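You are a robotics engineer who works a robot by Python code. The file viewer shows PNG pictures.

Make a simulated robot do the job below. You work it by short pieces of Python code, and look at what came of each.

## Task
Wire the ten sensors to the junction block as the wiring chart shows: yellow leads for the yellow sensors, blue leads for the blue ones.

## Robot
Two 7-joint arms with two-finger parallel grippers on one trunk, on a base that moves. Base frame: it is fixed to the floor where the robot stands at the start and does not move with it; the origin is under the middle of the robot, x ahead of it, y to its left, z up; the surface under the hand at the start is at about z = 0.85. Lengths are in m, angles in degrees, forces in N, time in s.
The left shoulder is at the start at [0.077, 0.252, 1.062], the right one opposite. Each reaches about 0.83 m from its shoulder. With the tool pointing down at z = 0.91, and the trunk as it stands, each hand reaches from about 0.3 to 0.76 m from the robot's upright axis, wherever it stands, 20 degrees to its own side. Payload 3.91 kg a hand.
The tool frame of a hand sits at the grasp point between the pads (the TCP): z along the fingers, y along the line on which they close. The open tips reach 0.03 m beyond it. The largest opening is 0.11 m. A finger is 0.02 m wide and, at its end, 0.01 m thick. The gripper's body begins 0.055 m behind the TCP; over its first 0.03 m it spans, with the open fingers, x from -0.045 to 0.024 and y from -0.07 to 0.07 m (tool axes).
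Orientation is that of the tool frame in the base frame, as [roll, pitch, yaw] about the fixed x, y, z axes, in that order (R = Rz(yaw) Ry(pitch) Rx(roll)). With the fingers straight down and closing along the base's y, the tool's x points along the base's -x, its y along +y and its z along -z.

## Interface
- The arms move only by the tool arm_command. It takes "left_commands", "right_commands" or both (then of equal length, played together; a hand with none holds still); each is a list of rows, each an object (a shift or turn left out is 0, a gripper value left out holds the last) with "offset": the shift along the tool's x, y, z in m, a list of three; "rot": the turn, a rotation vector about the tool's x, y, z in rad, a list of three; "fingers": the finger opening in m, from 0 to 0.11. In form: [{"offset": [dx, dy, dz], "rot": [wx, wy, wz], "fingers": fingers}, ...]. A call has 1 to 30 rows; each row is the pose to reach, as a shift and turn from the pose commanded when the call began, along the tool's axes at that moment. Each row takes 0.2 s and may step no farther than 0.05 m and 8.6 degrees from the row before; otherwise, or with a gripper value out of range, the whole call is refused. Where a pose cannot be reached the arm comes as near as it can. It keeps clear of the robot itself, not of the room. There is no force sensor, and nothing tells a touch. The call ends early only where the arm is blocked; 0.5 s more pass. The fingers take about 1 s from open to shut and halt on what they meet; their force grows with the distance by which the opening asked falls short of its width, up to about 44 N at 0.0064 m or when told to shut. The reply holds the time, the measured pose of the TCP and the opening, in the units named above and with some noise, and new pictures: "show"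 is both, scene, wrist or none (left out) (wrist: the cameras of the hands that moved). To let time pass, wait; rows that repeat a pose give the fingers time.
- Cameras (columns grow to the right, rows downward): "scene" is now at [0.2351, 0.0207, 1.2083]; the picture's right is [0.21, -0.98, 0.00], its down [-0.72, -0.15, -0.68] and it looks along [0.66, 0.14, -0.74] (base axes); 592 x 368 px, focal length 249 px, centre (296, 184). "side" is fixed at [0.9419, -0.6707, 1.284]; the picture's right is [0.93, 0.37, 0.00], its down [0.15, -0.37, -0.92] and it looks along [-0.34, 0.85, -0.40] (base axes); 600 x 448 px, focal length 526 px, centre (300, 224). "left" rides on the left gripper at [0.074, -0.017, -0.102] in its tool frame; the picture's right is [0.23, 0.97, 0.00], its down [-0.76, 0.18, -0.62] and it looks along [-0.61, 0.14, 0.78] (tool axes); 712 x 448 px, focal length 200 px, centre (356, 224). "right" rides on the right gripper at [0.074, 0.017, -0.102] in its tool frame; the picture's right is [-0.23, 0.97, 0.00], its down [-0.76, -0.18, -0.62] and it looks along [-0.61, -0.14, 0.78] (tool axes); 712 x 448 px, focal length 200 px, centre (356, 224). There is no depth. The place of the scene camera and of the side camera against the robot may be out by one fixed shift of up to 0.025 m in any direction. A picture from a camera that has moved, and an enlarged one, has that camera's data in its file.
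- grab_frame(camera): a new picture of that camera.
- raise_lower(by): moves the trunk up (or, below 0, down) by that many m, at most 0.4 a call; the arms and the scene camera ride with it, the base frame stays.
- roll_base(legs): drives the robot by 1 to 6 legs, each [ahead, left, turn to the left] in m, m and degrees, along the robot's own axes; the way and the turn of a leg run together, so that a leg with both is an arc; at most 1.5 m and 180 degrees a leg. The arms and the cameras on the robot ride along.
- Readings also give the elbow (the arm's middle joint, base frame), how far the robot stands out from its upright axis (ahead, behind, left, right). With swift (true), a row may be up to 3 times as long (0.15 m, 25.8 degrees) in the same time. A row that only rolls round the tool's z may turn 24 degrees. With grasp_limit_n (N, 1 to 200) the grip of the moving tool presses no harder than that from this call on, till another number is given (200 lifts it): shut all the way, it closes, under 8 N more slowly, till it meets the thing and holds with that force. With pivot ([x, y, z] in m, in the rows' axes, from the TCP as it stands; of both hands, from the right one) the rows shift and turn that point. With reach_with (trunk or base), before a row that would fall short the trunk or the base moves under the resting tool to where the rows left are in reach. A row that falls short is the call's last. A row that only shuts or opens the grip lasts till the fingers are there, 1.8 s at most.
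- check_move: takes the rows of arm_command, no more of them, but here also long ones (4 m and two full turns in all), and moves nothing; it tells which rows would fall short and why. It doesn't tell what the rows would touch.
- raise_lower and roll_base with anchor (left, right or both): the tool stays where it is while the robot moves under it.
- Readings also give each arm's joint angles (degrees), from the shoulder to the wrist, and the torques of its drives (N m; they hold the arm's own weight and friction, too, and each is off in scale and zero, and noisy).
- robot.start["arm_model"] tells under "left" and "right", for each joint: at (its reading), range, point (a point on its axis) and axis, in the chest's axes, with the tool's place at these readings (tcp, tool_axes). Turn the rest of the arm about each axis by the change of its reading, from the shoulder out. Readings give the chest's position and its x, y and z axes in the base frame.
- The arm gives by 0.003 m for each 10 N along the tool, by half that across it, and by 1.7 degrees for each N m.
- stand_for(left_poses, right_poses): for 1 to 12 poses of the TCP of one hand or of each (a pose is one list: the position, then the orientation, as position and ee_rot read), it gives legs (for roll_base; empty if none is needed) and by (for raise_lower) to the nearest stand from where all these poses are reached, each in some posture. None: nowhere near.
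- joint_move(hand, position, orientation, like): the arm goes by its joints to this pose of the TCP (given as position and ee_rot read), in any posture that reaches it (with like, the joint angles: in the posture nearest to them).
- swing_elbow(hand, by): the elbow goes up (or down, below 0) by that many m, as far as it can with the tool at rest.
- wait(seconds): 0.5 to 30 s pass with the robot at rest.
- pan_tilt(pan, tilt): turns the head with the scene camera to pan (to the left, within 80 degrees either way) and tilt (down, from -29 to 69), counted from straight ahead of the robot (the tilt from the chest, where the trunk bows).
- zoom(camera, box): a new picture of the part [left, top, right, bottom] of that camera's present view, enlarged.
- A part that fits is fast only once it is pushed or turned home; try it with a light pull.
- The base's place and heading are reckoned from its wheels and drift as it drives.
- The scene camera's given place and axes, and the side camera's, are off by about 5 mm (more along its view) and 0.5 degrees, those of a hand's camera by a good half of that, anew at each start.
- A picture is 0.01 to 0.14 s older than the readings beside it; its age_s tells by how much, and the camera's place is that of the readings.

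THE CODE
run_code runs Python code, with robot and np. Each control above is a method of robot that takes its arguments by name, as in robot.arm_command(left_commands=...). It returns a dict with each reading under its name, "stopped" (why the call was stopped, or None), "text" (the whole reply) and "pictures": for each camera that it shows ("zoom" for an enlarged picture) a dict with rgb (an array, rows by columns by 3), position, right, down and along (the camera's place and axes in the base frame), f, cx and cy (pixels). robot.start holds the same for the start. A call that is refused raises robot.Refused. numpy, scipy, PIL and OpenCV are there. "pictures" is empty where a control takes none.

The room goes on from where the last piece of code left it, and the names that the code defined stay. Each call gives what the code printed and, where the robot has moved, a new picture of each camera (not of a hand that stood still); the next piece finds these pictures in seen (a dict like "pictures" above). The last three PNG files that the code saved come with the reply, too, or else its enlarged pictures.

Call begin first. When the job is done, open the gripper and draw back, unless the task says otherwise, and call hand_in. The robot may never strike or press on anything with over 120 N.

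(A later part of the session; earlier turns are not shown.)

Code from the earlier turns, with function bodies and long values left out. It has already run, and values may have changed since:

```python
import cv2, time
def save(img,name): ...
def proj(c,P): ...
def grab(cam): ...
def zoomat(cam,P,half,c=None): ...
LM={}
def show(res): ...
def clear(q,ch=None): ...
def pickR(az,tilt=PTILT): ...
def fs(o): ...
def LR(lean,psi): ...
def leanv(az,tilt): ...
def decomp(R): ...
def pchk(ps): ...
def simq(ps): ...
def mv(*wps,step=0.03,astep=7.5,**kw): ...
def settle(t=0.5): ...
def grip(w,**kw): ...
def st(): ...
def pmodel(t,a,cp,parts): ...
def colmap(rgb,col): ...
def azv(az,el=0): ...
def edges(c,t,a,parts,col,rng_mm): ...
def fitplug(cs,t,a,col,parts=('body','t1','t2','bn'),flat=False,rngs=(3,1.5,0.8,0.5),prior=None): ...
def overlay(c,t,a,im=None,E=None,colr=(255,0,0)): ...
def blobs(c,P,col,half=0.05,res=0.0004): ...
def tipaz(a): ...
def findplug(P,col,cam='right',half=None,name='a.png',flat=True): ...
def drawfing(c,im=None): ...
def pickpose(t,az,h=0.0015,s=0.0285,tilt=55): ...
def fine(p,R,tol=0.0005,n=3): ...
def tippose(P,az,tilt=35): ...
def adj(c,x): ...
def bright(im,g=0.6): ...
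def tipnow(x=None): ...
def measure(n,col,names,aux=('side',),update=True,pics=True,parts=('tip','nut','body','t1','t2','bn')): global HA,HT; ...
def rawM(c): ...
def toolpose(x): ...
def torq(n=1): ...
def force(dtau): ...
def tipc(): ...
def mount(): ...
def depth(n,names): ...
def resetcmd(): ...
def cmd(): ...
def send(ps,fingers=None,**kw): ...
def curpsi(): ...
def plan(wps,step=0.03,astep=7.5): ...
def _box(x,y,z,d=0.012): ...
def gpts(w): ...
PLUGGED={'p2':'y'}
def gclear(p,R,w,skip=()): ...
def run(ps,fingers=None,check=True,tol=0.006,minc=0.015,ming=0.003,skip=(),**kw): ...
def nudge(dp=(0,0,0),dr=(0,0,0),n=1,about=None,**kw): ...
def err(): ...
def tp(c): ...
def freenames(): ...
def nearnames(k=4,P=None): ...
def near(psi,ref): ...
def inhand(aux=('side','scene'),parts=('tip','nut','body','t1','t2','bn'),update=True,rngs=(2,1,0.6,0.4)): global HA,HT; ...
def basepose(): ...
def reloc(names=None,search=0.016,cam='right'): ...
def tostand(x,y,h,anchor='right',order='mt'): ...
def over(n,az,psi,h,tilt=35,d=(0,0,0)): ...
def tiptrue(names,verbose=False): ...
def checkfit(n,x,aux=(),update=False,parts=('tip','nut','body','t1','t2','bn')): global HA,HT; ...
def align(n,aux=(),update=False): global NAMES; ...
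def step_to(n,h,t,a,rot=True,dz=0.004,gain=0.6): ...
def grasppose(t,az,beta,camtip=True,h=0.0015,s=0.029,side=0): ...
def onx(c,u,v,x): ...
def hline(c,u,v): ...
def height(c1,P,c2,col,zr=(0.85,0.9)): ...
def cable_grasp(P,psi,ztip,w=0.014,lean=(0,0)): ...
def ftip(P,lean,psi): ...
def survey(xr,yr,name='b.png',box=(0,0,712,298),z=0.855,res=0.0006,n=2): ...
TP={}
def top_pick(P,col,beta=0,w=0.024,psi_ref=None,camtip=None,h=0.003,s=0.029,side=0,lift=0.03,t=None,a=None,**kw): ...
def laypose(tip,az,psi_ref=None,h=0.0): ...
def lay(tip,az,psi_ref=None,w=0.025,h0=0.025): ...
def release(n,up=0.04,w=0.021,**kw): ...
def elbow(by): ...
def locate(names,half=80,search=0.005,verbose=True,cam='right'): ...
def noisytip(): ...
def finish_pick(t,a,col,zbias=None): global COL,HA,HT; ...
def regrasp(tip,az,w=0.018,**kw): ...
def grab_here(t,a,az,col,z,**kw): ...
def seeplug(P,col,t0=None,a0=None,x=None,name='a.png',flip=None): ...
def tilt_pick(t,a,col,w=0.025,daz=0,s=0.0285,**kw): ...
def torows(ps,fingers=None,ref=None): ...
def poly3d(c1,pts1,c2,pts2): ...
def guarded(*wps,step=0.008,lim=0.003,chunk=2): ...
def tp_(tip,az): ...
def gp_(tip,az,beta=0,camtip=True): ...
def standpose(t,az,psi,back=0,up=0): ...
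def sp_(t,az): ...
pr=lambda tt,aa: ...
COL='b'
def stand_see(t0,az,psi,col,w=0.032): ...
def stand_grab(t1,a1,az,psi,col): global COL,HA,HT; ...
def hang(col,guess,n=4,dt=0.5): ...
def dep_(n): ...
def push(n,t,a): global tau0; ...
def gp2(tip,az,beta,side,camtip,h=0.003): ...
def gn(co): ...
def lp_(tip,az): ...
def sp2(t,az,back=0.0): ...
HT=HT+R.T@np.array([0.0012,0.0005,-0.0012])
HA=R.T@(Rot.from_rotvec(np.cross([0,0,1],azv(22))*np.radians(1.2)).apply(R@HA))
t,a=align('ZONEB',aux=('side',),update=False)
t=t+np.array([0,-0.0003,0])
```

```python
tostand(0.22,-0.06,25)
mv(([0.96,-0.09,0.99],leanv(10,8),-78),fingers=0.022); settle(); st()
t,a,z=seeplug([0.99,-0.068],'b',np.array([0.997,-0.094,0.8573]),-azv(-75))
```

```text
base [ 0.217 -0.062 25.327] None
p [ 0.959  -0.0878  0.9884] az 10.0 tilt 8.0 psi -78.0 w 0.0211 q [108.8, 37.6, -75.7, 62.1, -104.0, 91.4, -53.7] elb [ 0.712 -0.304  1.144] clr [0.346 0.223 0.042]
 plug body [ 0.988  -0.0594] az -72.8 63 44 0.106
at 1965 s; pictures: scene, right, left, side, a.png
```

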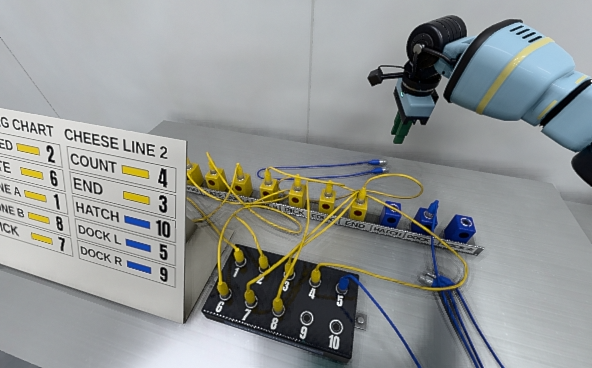

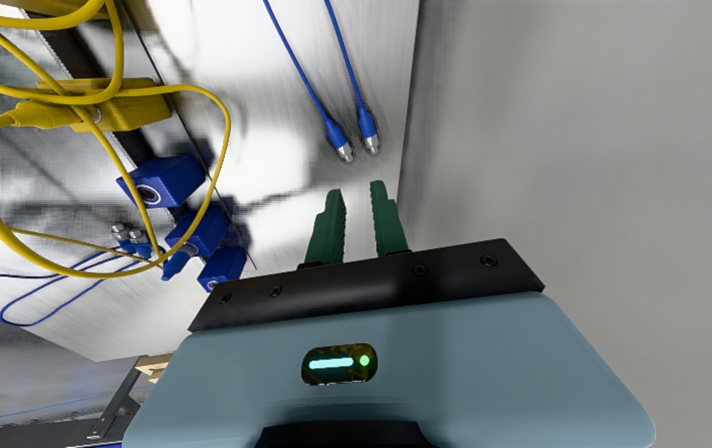

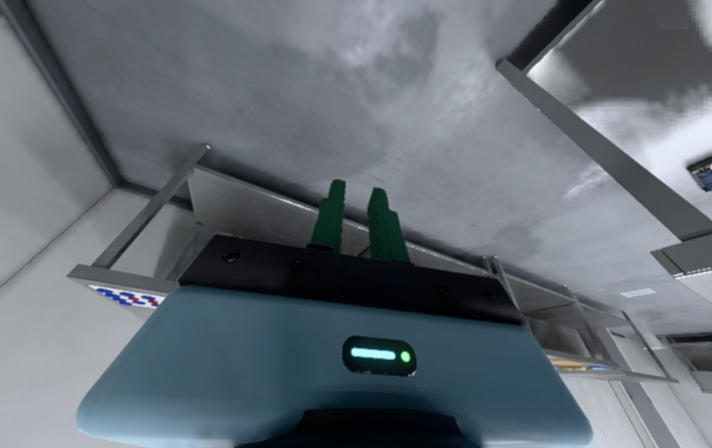

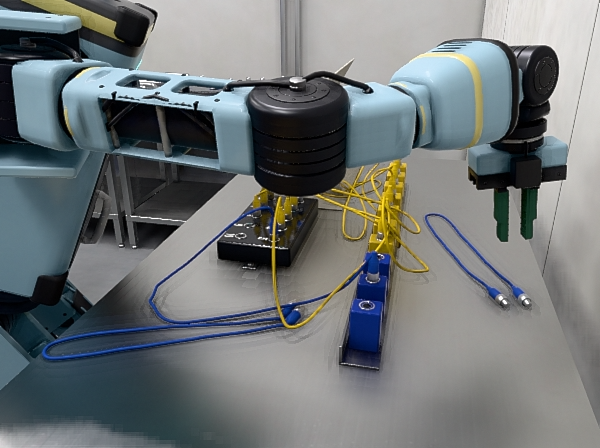

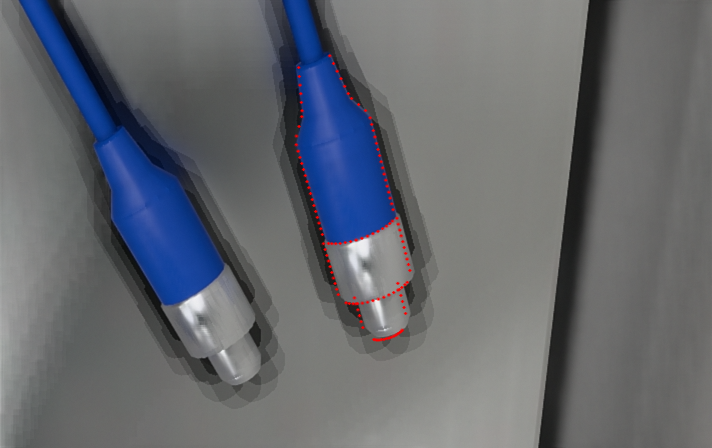

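```python
top_pick(None,'b',t=t,a=a,camtip=False,beta=0,side=6,w=0.0208,s=0.031); st()
mv(([0.965,-0.02,1.0],leanv(15,15),-75),([0.93,0.0,1.15],leanv(15,35),-75),step=0.012); settle(); st()
```

```text
Traceback (most recent call last):
  File "code239", line 2, in <module>
    top_pick(None,'b',t=t,a=a,camtip=False,beta=0,side=6,w=0.0208,s=0.031); st()
    ~~~~~~~~^^^^^^^^^^^^^^^^^^^^^^^^^^^^^^^^^^^^^^^^^^^^^^^^^^^^^^^^^^^^^^
  File "code56", line 9, in top_pick
    mv((pp+[0,0,hh-h],l,psi),fingers=w,step=0.02,**kw); settle()
    ~~^^^^^^^^^^^^^^^^^^^^^^^^^^^^^^^^^^^^^^^^^^^^^^^^
  File "code27", line 50, in mv
    def mv(*wps,step=0.03,astep=7.5,**kw): run(plan(wps,step,astep),**kw)
                                           ~~~^^^^^^^^^^^^^^^^^^^^^^^^^^^
  File "code37", line 45, in run
    if cl[0]<minc or cl[2]<0.015 or cl[1]<0.02: raise RuntimeError('CLEARANCE chart/table/wall %s'%cl)
                                                ^^^^^^^^^^^^^^^^^^^^^^^^^^^^^^^^^^^^^^^^^^^^^^^^^^^^^^
RuntimeError: CLEARANCE chart/table/wall [0.35   0.1935 0.0105]
at 1965 s; pictures: scene, side
```

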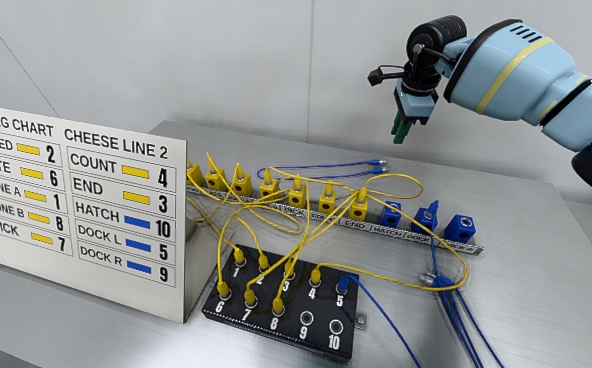

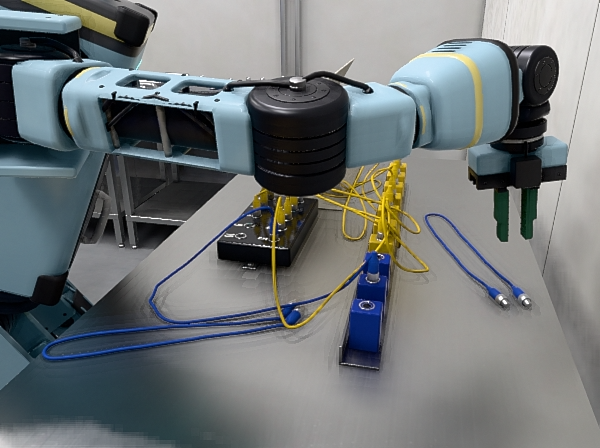

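```python
top_pick(None,'b',t=t,a=a,camtip=False,beta=0,side=10,w=0.0208,s=0.031,h=0.0013); st()
mv(([0.965,-0.02,1.0],leanv(15,15),-75),([0.93,0.0,1.15],leanv(15,35),-75),step=0.012); settle(); st()
```

```text
plug body [ 0.9881 -0.0588] az -71.1 62 49 0.089
 plug body [ 0.9873 -0.0592] az -71.9 63 61 0.082
Traceback (most recent call last):
  File "code240", line 2, in <module>
    top_pick(None,'b',t=t,a=a,camtip=False,beta=0,side=10,w=0.0208,s=0.031,h=0.0013); st()
    ~~~~~~~~^^^^^^^^^^^^^^^^^^^^^^^^^^^^^^^^^^^^^^^^^^^^^^^^^^^^^^^^^^^^^^^^^^^^^^^^
  File "code56", line 15, in top_pick
    mv((pp-bias,l,psi),step=0.005,**kw); settle()
    ~~^^^^^^^^^^^^^^^^^^^^^^^^^^^^^^^^^
  File "code27", line 50, in mv
    def mv(*wps,step=0.03,astep=7.5,**kw): run(plan(wps,step,astep),**kw)
                                           ~~~^^^^^^^^^^^^^^^^^^^^^^^^^^^
  File "code37", line 45, in run
    if cl[0]<minc or cl[2]<0.015 or cl[1]<0.02: raise RuntimeError('CLEARANCE chart/table/wall %s'%cl)
                                                ^^^^^^^^^^^^^^^^^^^^^^^^^^^^^^^^^^^^^^^^^^^^^^^^^^^^^^
RuntimeError: CLEARANCE chart/table/wall [0.357  0.1588 0.0132]
at 1968 s; pictures: scene, right, side, a.png
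```

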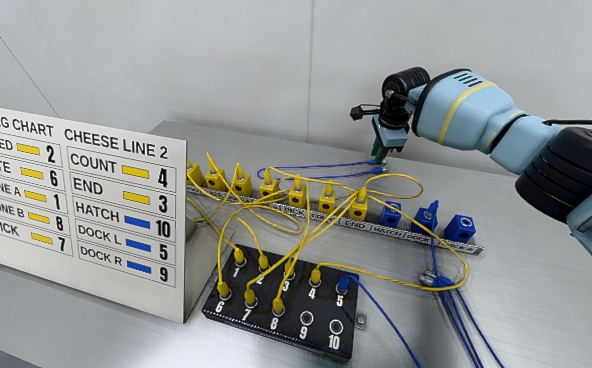

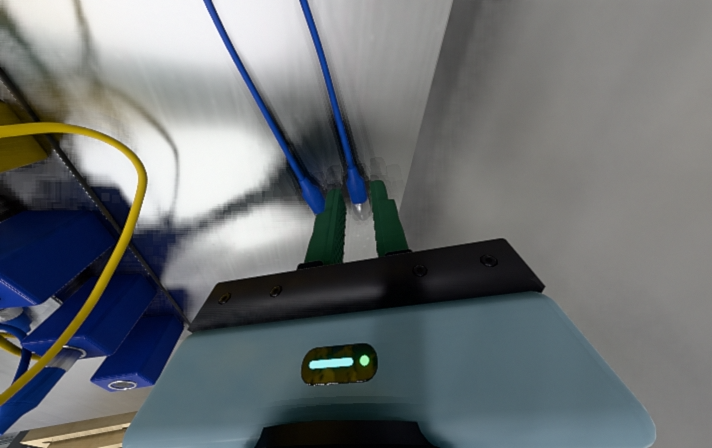

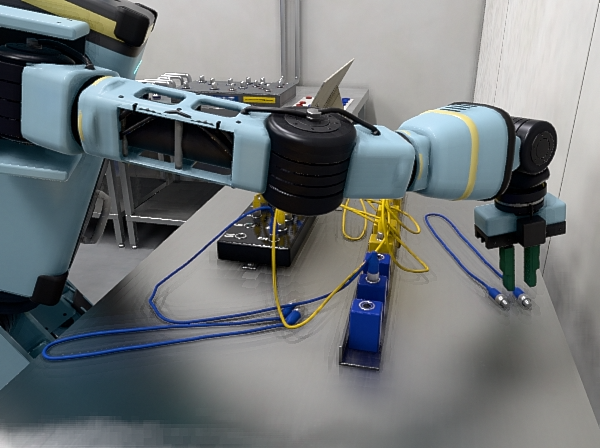

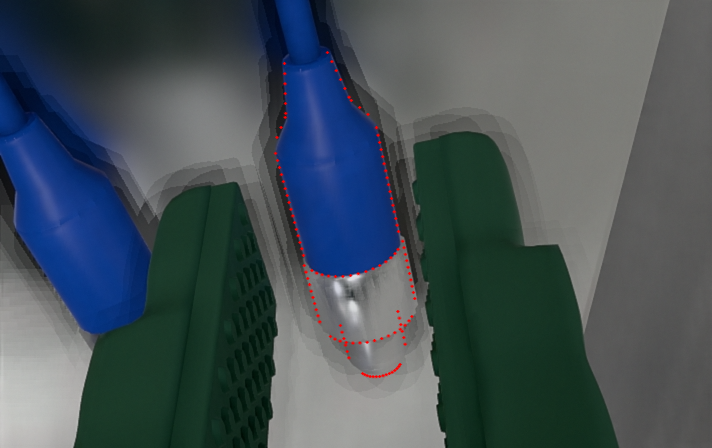

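```python
_clear0=clear
def clear(q,ch=None):
    dc,dz,dw=_clear0(q,ch); return dc,dz,dw+0.006
t,a,z=seeplug([0.987,-0.059],'b',np.array([0.997,-0.0887,0.8573]),-azv(-71.9))
top_pick(None,'b',t=t,a=a,camtip=False,beta=0,side=10,w=0.0208,s=0.031,h=0.0013); st()
mv(([0.965,-0.02,1.0],leanv(15,15),-75),([0.93,0.0,1.15],leanv(15,35),-75),step=0.012); settle(); st()
```

```text
plug body [ 0.9873 -0.0592] az -72.0 63 60 0.084
 plug body [ 0.9887 -0.0598] az -71.3 62 56 0.091
 plug body [ 0.9884 -0.0593] az -71.8 63 60 0.085
 width 0.0135 psi -71.7699827177446
p [ 0.985  -0.0602  0.9138] az 18.2 tilt 10.0 psi -71.8 w 0.0135 q [103.5, 29.7, -77.1, 48.0, -106.1, 80.2, -65.0] elb [ 0.706 -0.26   1.109] clr [0.355 0.185 0.02 ]
p [ 0.9291 -0.001   1.1505] az 15.0 tilt 35.0 psi -75.0 w 0.0135 q [120.3, 36.0, -74.0, 81.9, -116.6, 89.3, -37.7] elb [ 0.71  -0.296  1.199] clr [0.267 0.281 0.11 ]
at 1979 s; pictures: scene, right, side, a.png
```

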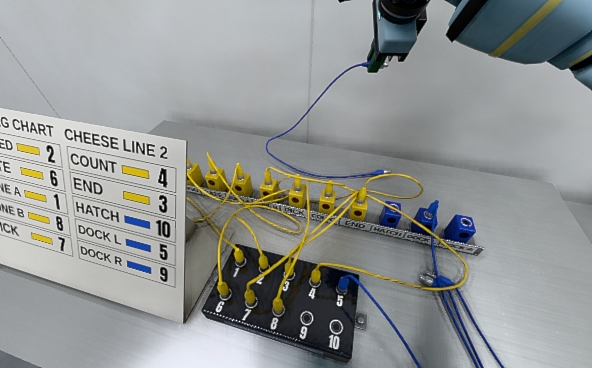

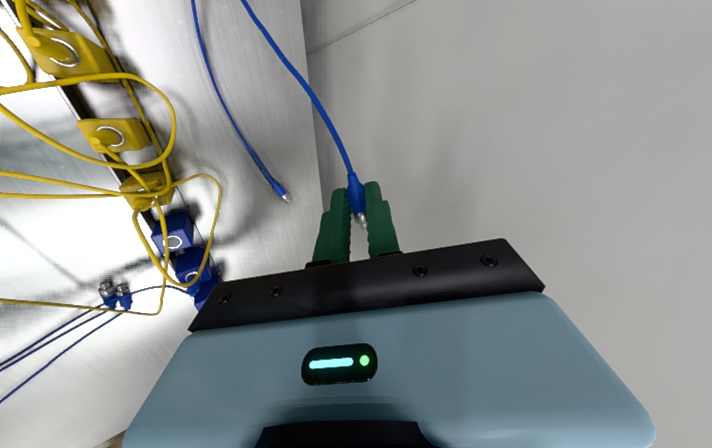

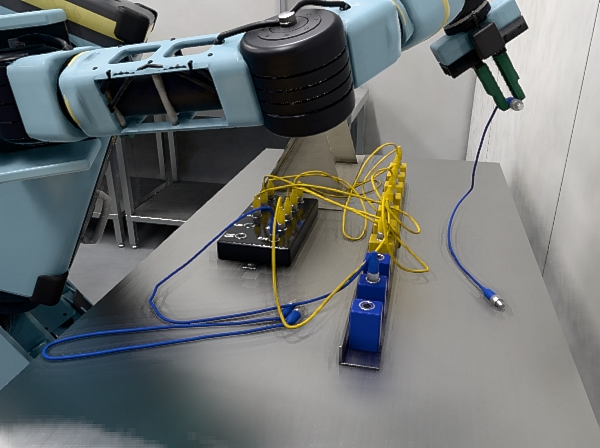

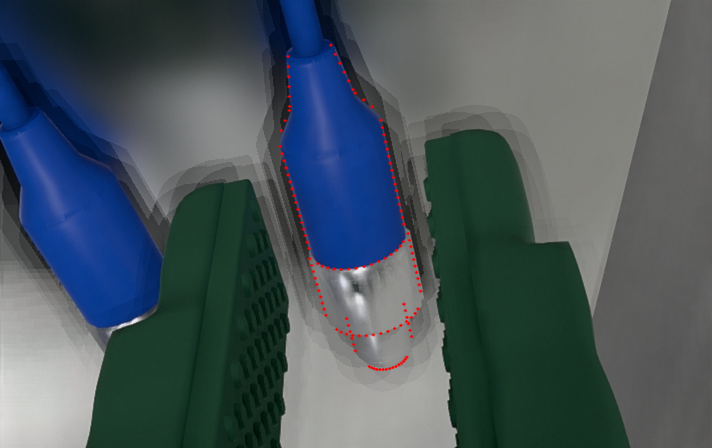

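```python
mv(([0.925,-0.05,1.33],leanv(10,62),-85),([0.925,-0.10,1.46],leanv(5,78),-90),step=0.012); settle(1)
mv(([0.92,-0.11,1.60],leanv(5,92),-90),step=0.006); settle(2); st()
mv(([0.89,-0.33,1.61],leanv(-10,95),-90),step=0.005); settle(1); st()
```

```text
p [ 0.9192 -0.1085  1.6005] az 5.0 tilt 92.0 psi -90.0 w 0.0135 q [152.9, 32.1, -69.0, 64.5, -144.6, 74.9, -46.0] elb [ 0.648 -0.301  1.355] clr [0.455 0.434 0.206]
p [ 0.8904 -0.3285  1.609 ] az -10.0 tilt 95.0 psi -90.0 w 0.0135 q [161.1, 54.0, -72.9, 76.1, -145.5, 78.6, -67.9] elb [ 0.62  -0.427  1.327] clr [0.463 0.407 0.232]
at 2007 s; pictures: scene, right, side
```

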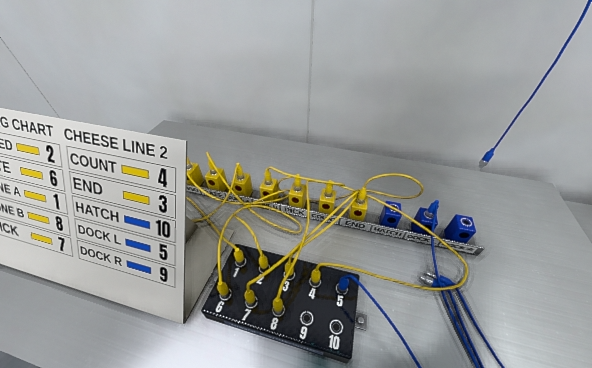

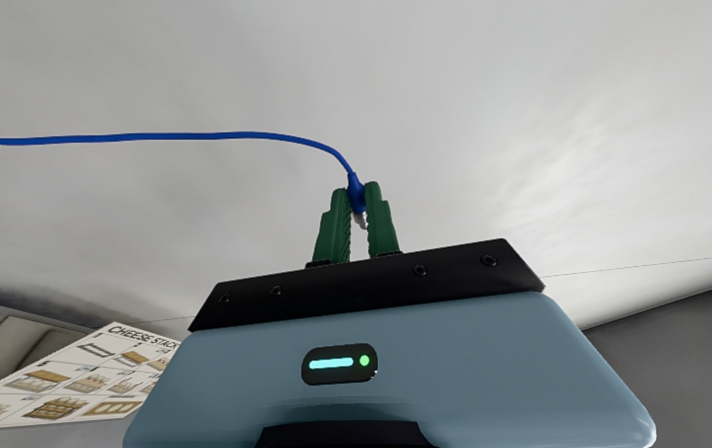

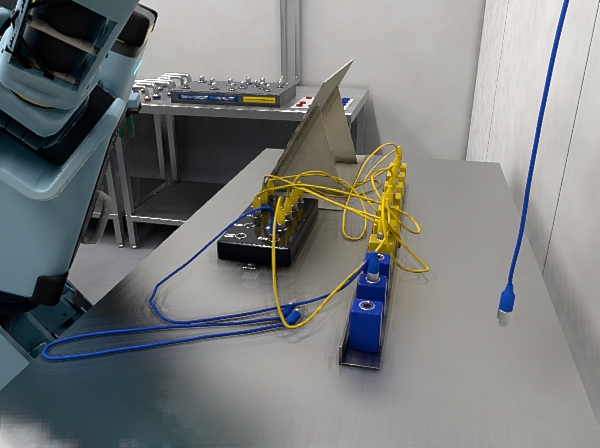

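```python
tostand(0.215,-0.12,15,order='tm')
mv(([0.74,-0.43,1.60],leanv(0,94),-90),([0.61,-0.44,1.57],leanv(10,92),-90),step=0.004); settle(15); st()
Ph=hang('b',np.array([0.65,-0.39,0.94]),n=3); print(Ph)
```

```text
base [ 0.213 -0.115 14.927] None
p [ 0.6088 -0.4409  1.5697] az 10.0 tilt 92.0 psi -90.0 w 0.0135 q [157.8, 62.6, -39.0, 106.8, -112.6, 103.7, -48.5] elb [ 0.517 -0.592  1.295] clr [0.553 0.376 0.485]
[ 0.629 -0.382  0.939] [0.0019, 0.0019]
[ 0.629 -0.382  0.939] [0.0018, 0.0018]
[ 0.629 -0.382  0.939] [0.0018, 0.0018]
[ 0.6287 -0.3817  0.9388]
at 2046 s; pictures: scene, right, left, side, 4068_zoom.png, 4071_zoom.png, 4073_zoom.png
```

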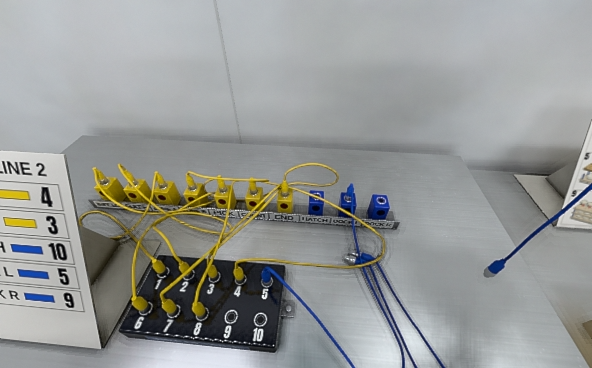

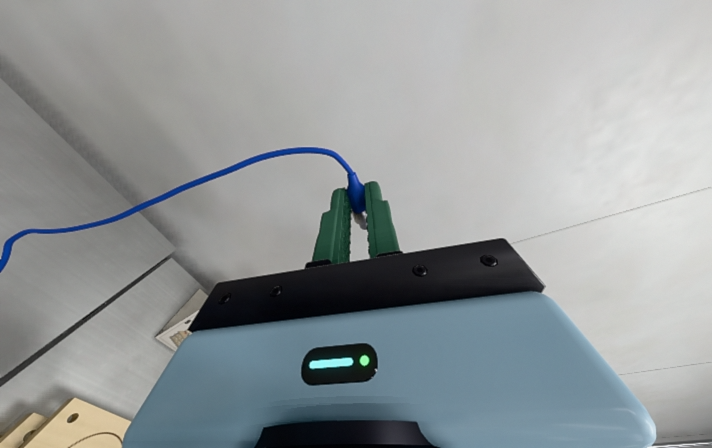

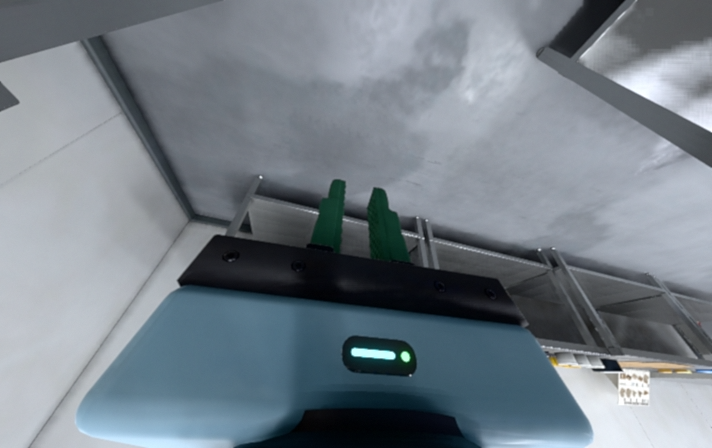

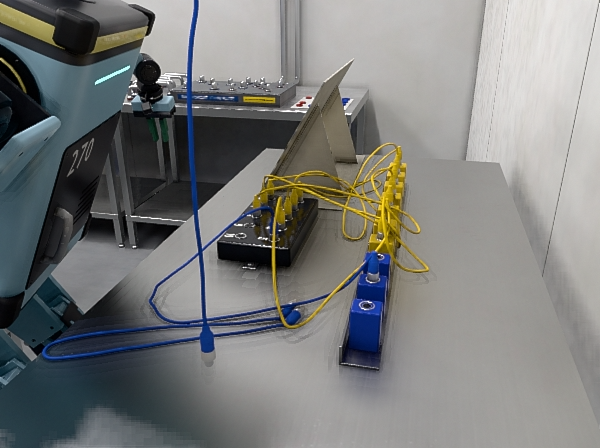

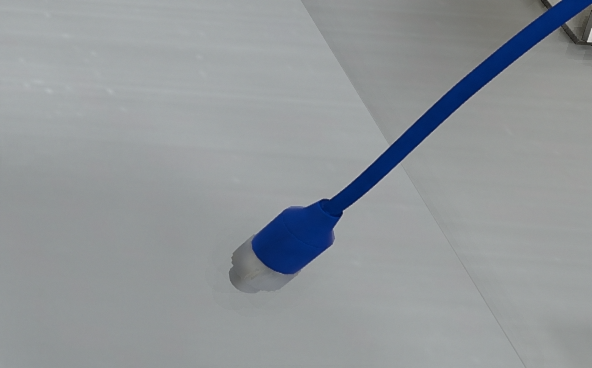

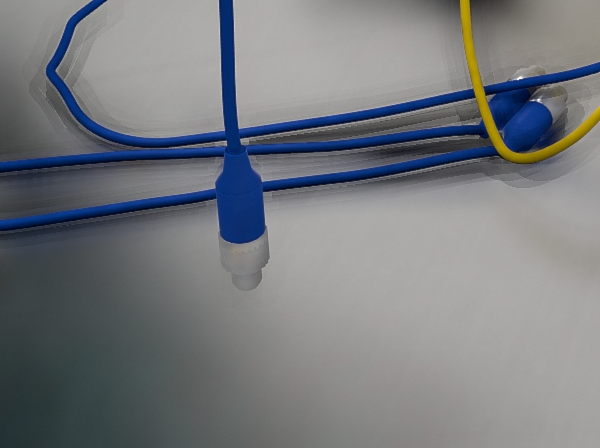

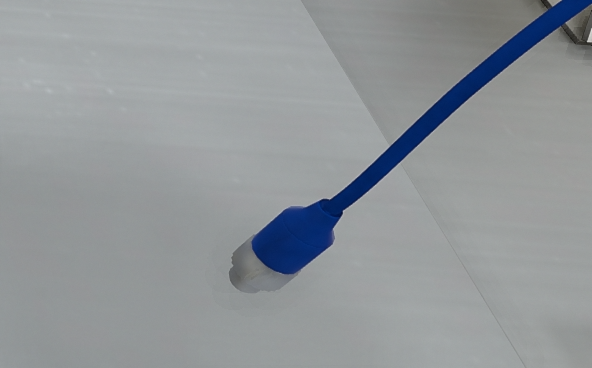

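```python
mv(([0.61,-0.44,1.518],leanv(10,92),-90),step=0.004); settle(1)
mv(([0.612,-0.44,1.508],leanv(10,92),-90),([0.66,-0.44,1.465],leanv(5,84),-88),([0.77,-0.43,1.36],leanv(0,65),-78),([0.88,-0.40,1.20],leanv(0,35),-60),step=0.01); settle(); st()
```

```text
p [ 0.8796 -0.4014  1.2009] az 0.0 tilt 35.0 psi -60.0 w 0.0135 q [117.5, 62.7, -59.5, 94.6, -111.2, 97.6, -80.4] elb [ 0.581 -0.574  1.183] clr [0.553 0.267 0.159]
at 2061 s; pictures: scene, right, side
```

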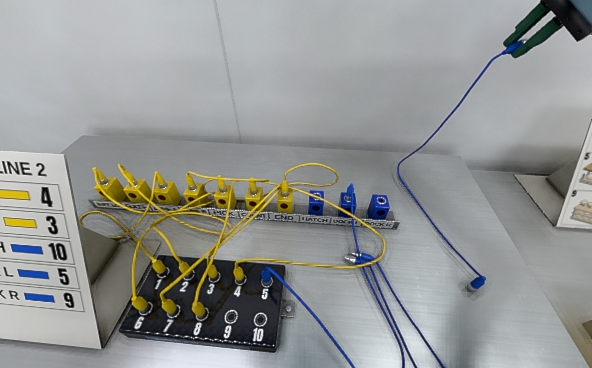

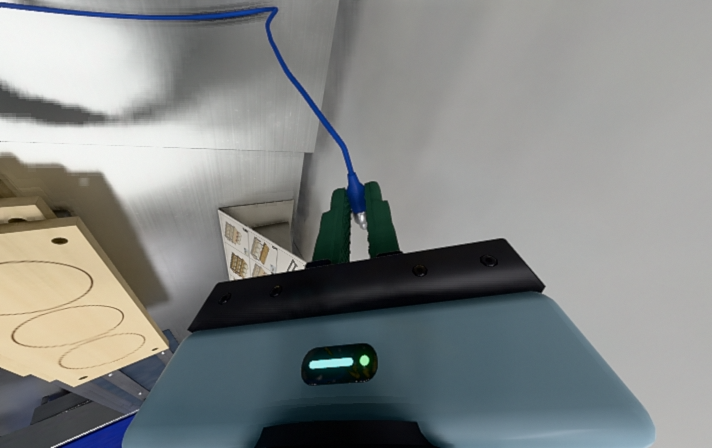

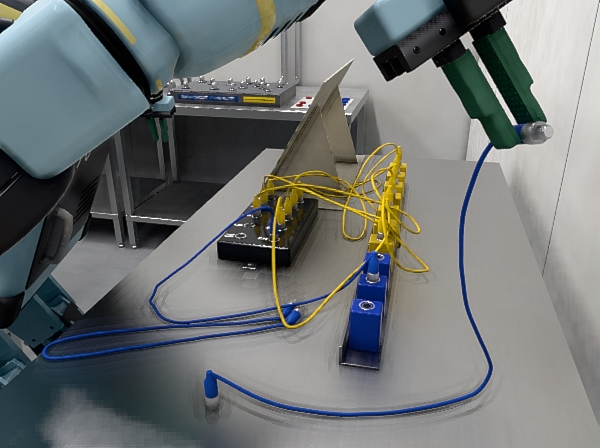

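```python
TP['l']=np.zeros(2); TP['z']+=0.0004; print(TP)
pl=laypose([0.905,-0.12],88,-265,0.10)
mv(([0.89,-0.34,1.16],leanv(0,12),-160),([0.895,-0.24,1.08],leanv(0,3),-268),pl,step=0.012); settle(); st()
tX,aX=lay([0.905,-0.125],88,-270); st()
tX,aX,z=seeplug(tX+aX*0.025,'b',tX,aX)
```

```text
{'t': array([-0.03  , -0.0015,  0.0266]), 'az': np.float64(-71.7699827177446), 'l': array([0., 0.]), 'psi': np.float64(-71.7699827177446), 'z': np.float64(0.8842065780716354), 'col': 'b'}
p [ 0.9023 -0.1522  0.9834] az 0.0 tilt 0.0 psi -272.0 w 0.0135 q [109.9, 21.7, -76.3, 54.7, -100.7, 97.3, 138.9] elb [ 0.669 -0.355  1.139] clr [0.382 0.221 0.104]
p [ 0.9017 -0.157   0.9338] az 0.0 tilt 0.0 psi -272.0 w 0.0253 q [105.3, 22.8, -77.1, 55.9, -102.3, 92.7, 139.0] elb [ 0.669 -0.361  1.118] clr [0.392 0.195 0.105]
 plug body [ 0.9    -0.1564] az 78.0 65 59 0.063
at 2076 s; pictures: scene, right, side, a.png
```

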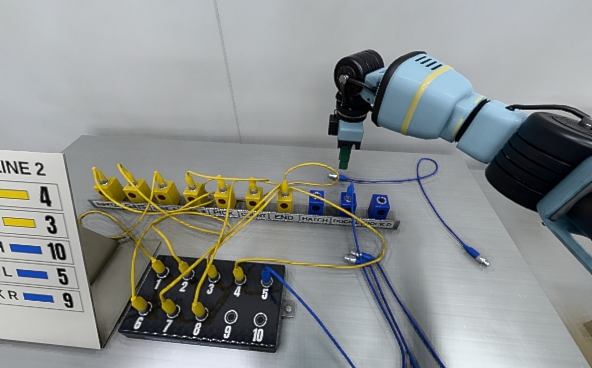

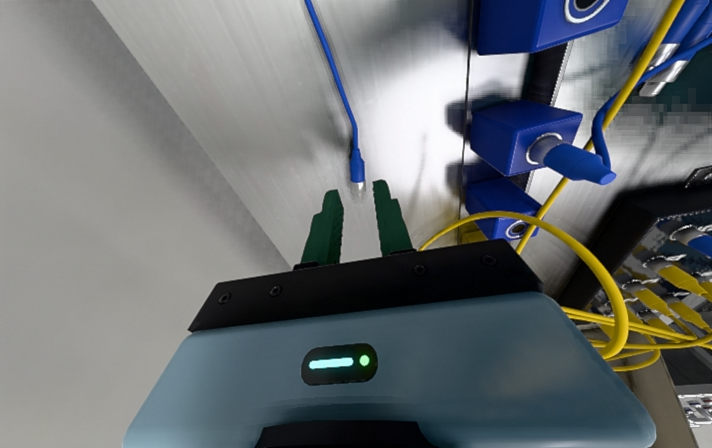

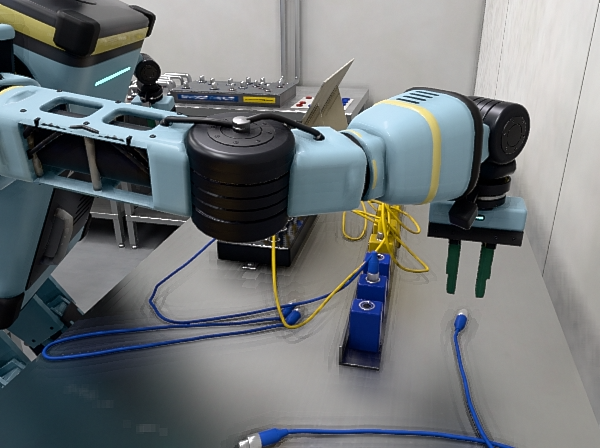

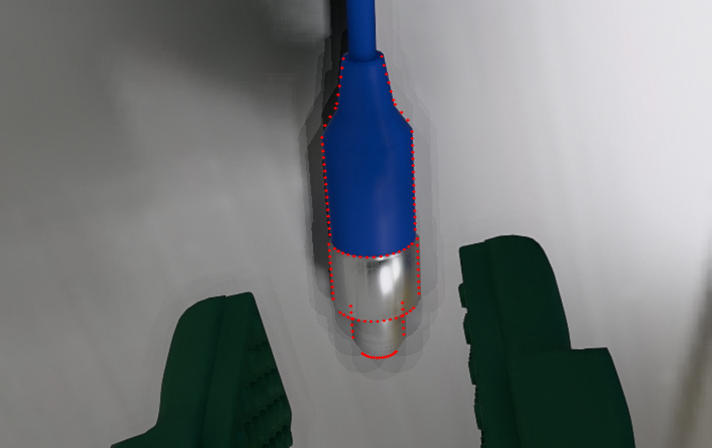

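```python
pp,l,psi=pickpose(tX,tipaz(aX),0.001); print(gclear(pp,LR(l,psi),0.025))
mv(([0.90,-0.17,1.03],(0,0),-272),([0.89,-0.21,1.04],leanv(78,15),-110))
pp,l,psi=pickpose(tX,tipaz(aX),0.07); mv((pp,l,near(psi,-100))); settle()
try: reloc(['DOCKR','HATCH','p9','p10'])
except RuntimeError as e: print(e)
t,a,z=seeplug(tX+aX*0.025,'b',tX,aX); st()
```

```text
(0.0127, 'sens')
reloc: too few rings
 plug body [ 0.9022 -0.1572] az 78.1 65 57 0.061
p [ 0.8954 -0.1736  0.9458] az 78.0 tilt 55.0 psi -102.0 w 0.0253 q [81.6, 45.1, -55.0, 77.1, -74.8, 54.0, -50.6] elb [ 0.612 -0.5    1.04 ] clr [0.468 0.121 0.117]
at 2085 s; pictures: scene, right, side, a.png
```

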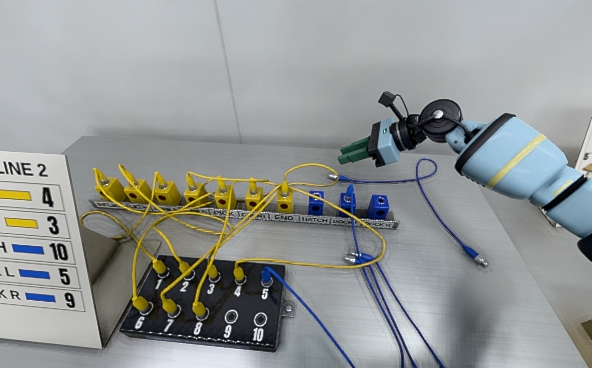

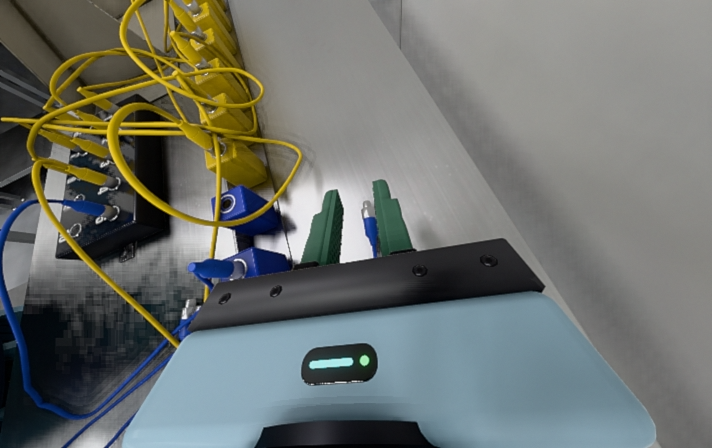

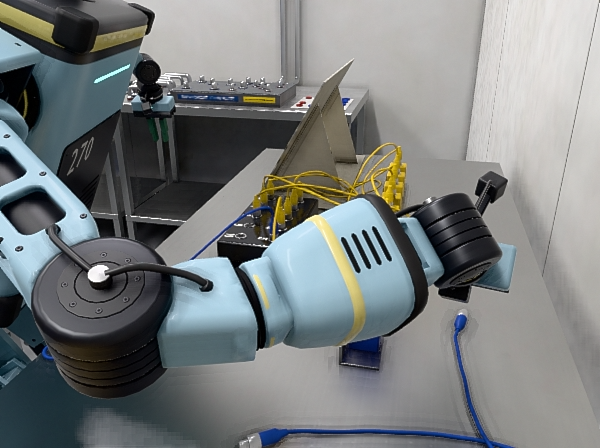

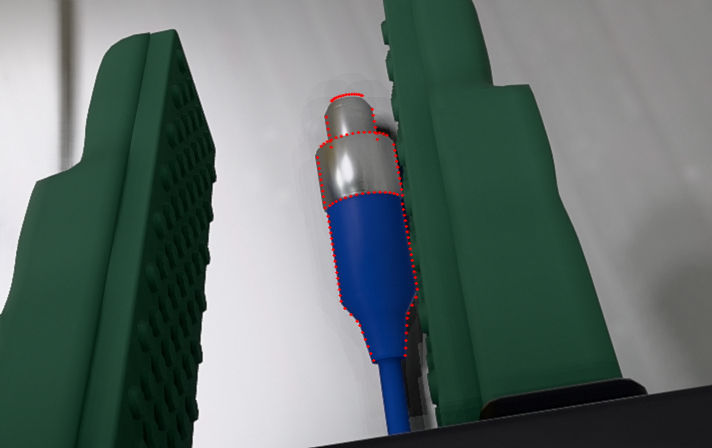

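```python
elbow(0.10); st()
c=grab('right'); z=zoomat('right',LM['HATCH'],60,c); im=bright(z['rgb'],0.7); th=np.linspace(0,2*np.pi,40)
for u,v in proj(z,LM['HATCH']+np.c_[np.cos(th),np.sin(th),0*th]*0.0058): cv2.circle(im,(int(u),int(v)),1,(0,255,0),-1)
save(im,'b.png')
tilt_pick(t,a,'b',w=0.025,daz=4); st()
```

```text
p [ 0.8956 -0.1737  0.9459] az 78.0 tilt 55.0 psi -102.0 w 0.0253 q [110.6, 49.3, -102.5, 77.5, -37.9, 36.4, -66.5] elb [ 0.627 -0.507  1.137] clr [0.468 0.15  0.116]
 plug body [ 0.8991 -0.1568] az 78.2 62 59 0.052
 plug body [ 0.8998 -0.1568] az 77.8 61 55 0.041
locate ['HATCH'] shift mm [-1.26 -3.39 -0.07] deg [-0.01 -0.    0.02] res 0.1
 plug body [ 0.9009 -0.1607] az 82.0 45 35 0.105
 width 0.0129 HT [11.1938  0.1788 50.3748] HA [-0.574   0.0002 -0.8188] corner h 0.8
p [ 0.899  -0.1724  0.9065] az 81.8 tilt 55.0 psi -98.2 w 0.013 q [104.2, 45.8, -99.3, 69.8, -34.3, 41.1, -76.5] elb [ 0.632 -0.491  1.113] clr [0.484 0.111 0.11 ]
at 2094 s; pictures: scene, right, side, b.png, a.png
```

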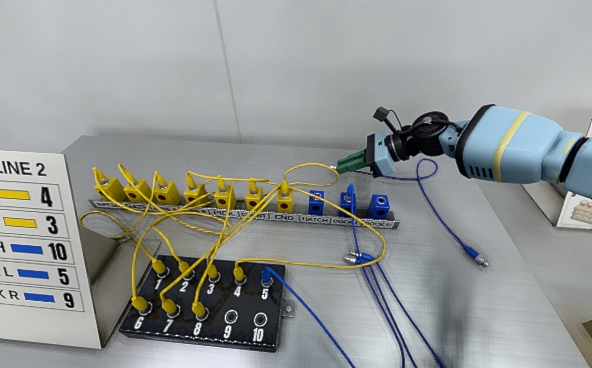

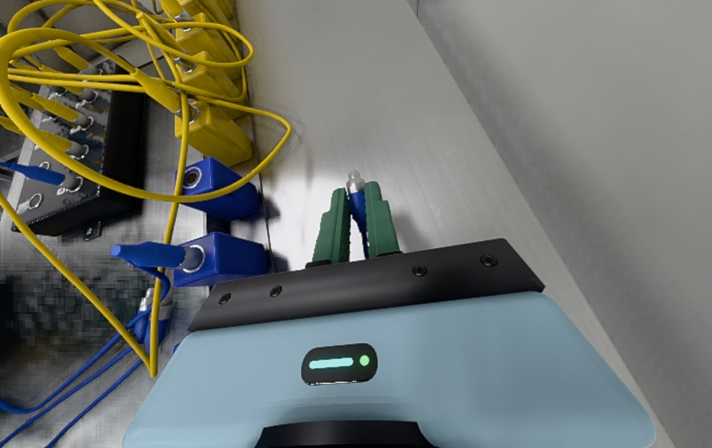

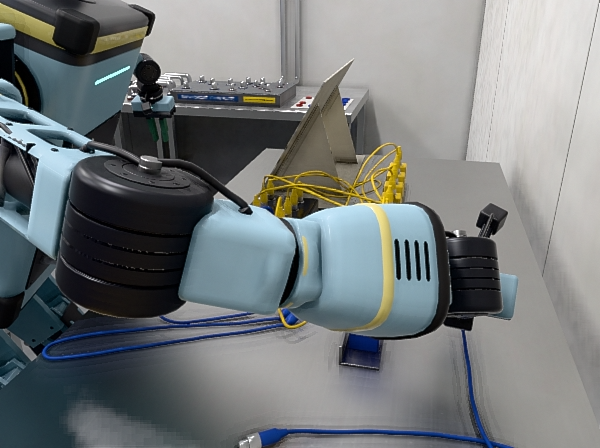

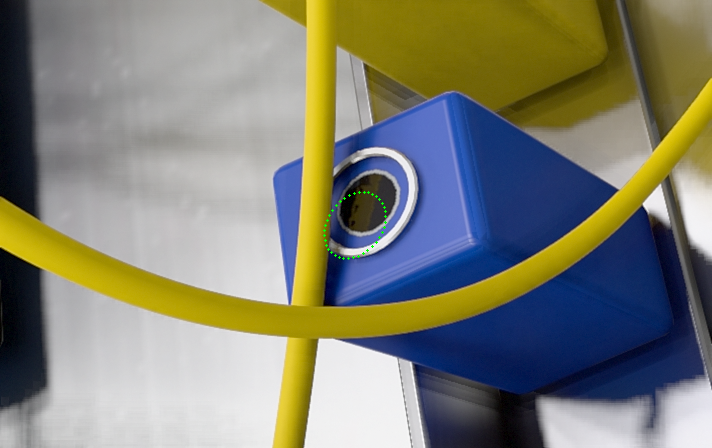

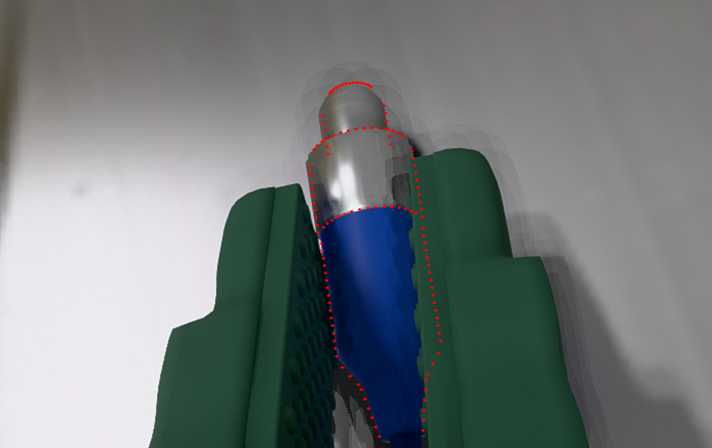

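```python
mv(([0.88,-0.22,1.06],leanv(65,52),-100),([0.82,-0.32,1.28],leanv(25,65),-100),([0.75,-0.36,1.46],leanv(10,82),-100),step=0.014); settle(1)
mv(([0.73,-0.35,1.58],leanv(10,90),-100),step=0.006); settle(1); st()
tostand(0.14,-0.03,0,order='tm')
mv(([0.735,-0.31,1.58],leanv(10,88),-25),astep=4); settle(18)
Ph=hang('b',np.array([0.72,-0.35,0.96]),n=3); print(Ph)
```

```text
p [ 0.7315 -0.3502  1.58  ] az 10.0 tilt 90.0 psi -100.0 w 0.013 q [154.3, 52.6, -53.7, 97.2, -122.2, 90.1, -34.1] elb [ 0.554 -0.546  1.318] clr [0.553 0.397 0.388]
base [ 0.145 -0.034  0.227] None
[ 0.71  -0.353  0.967] [0.0012, 0.0012]
[ 0.71  -0.353  0.967] [0.0012, 0.0012]
[ 0.71  -0.353  0.967] [0.0012, 0.0012]
[ 0.7099 -0.3528  0.9674]
at 2142 s; pictures: scene, right, left, side, 4163_zoom.png, 4166_zoom.png, 4168_zoom.png
```

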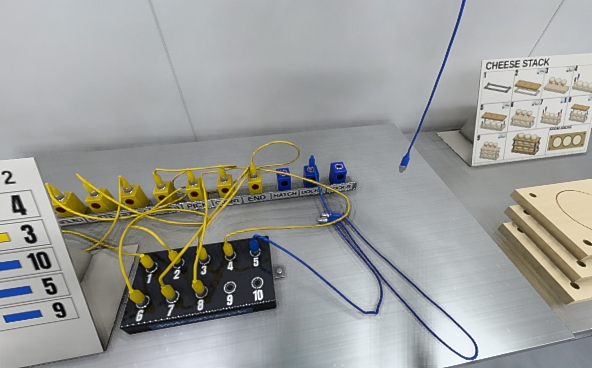

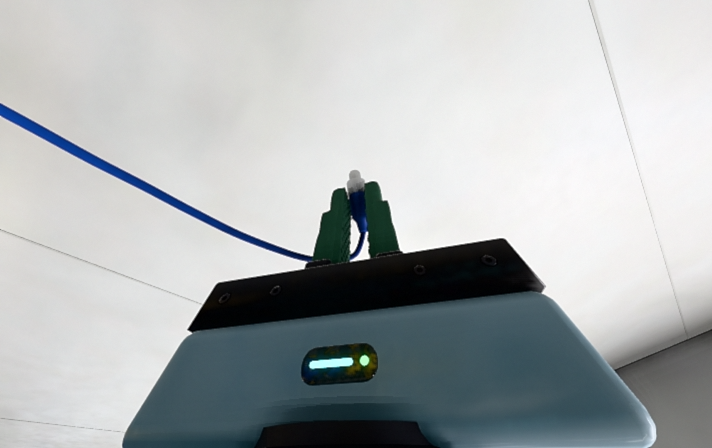

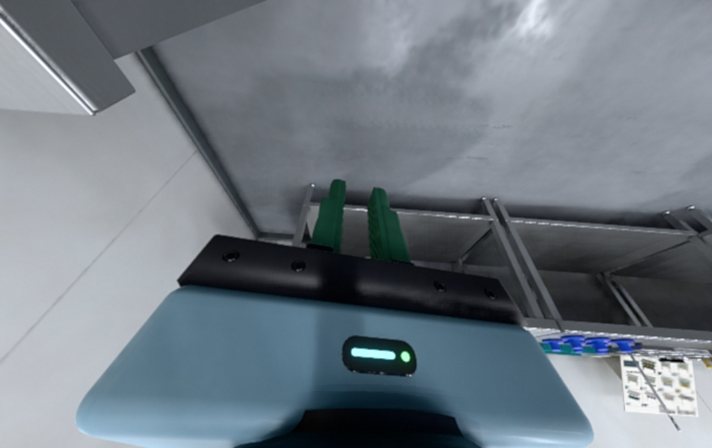

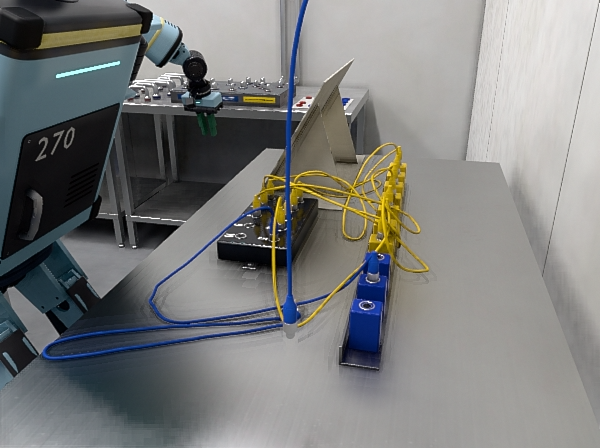

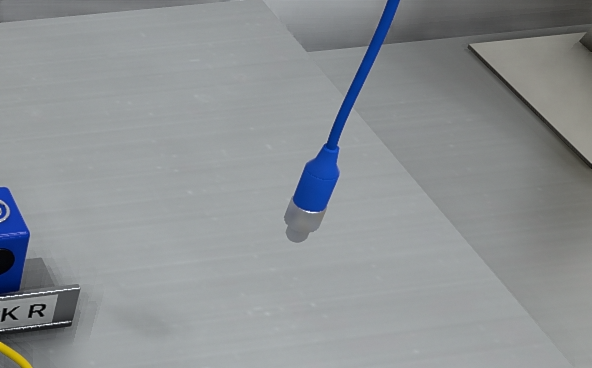

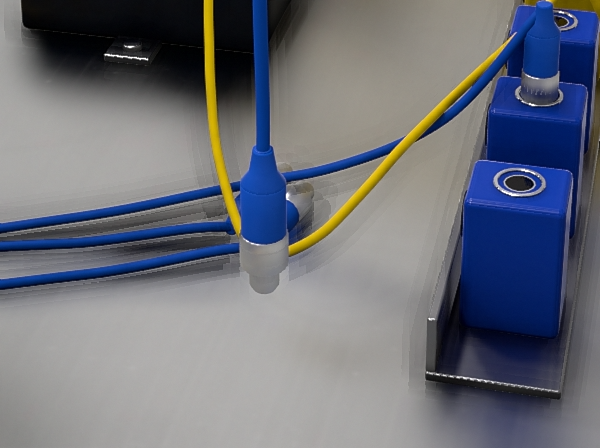

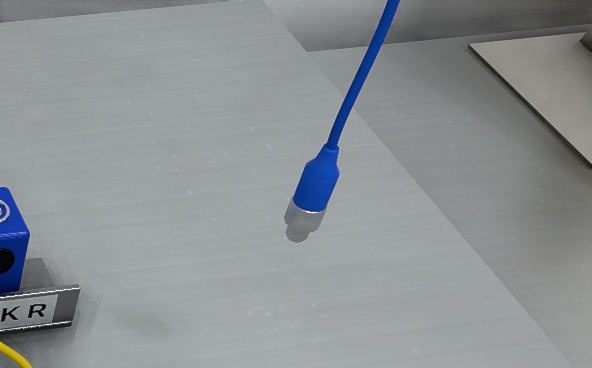

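```python
print(st())
print(PLUGGED, COL, HT, HA)
```

```text
p [ 0.7363 -0.31    1.5788] az 10.0 tilt 88.0 psi -25.0 w 0.013 q [150.4, 38.5, -63.8, 73.1, -115.5, 65.2, -117.7] elb [ 0.42  -0.468  1.336] clr [0.566 0.416 0.38 ]
None
{'p2': 'y', 'INFEED': 'y', 'p1': 'y', 'ZONEA': 'y', 'GATE': 'y', 'p6': 'y', 'p3': 'y', 'END': 'y', 'p5': 'b', 'DOCKL': 'b', 'p4': 'y', 'COUNT': 'y', 'p7': 'y', 'PICK': 'y', 'p8': 'y', 'ZONEB': 'y'} b [0.0112 0.0002 0.0504] [-0.574   0.0002 -0.8188]
at 2142 s; pictures: none, as the robot has not moved
```

```python
mv(([0.735,-0.31,1.502],leanv(10,86),-25),step=0.004); settle(2)
print(st())
zoomat('side',[0.71,-0.353,0.89],90,'a.png') if False else None
```

```text
p [ 0.7356 -0.3104  1.5   ] az 10.0 tilt 86.0 psi -25.0 w 0.013 q [142.7, 47.0, -64.5, 89.8, -119.1, 64.4, -108.4] elb [ 0.413 -0.512  1.292] clr [0.559 0.371 0.381]
None
at 2148 s; pictures: scene, right, side
```

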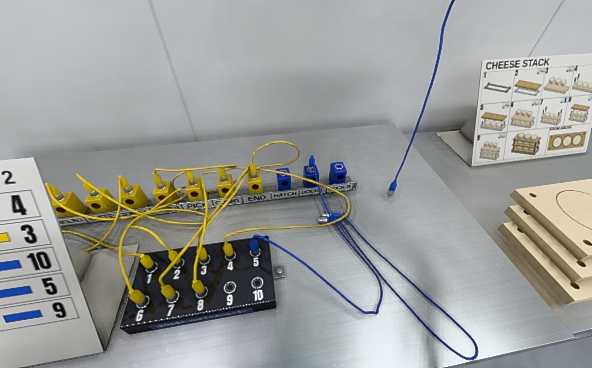

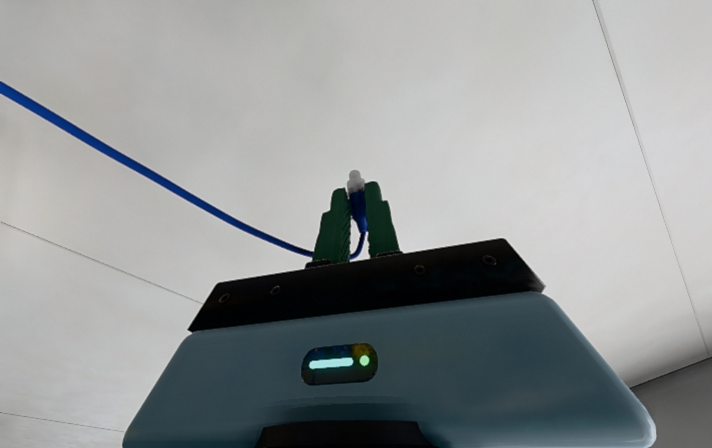

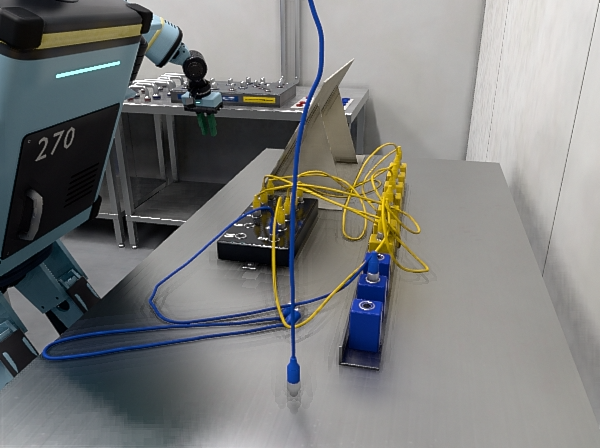

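```python
mv(([0.725,-0.305,1.49],leanv(10,86),-25),([0.68,-0.29,1.45],leanv(10,80),-25),([0.61,-0.22,1.36],leanv(12,68),-20),([0.58,-0.12,1.25],leanv(15,50),-8),step=0.01); settle(1)
st()
```

```text
p [ 0.5789 -0.1201  1.2491] az 15.0 tilt 50.0 psi -8.0 w 0.013 q [139.8, 36.0, -72.8, 127.2, -102.9, 91.9, -80.1] elb [ 0.457 -0.46   1.297] clr [0.341 0.374 0.508]
at 2158 s; pictures: scene, right, side
```

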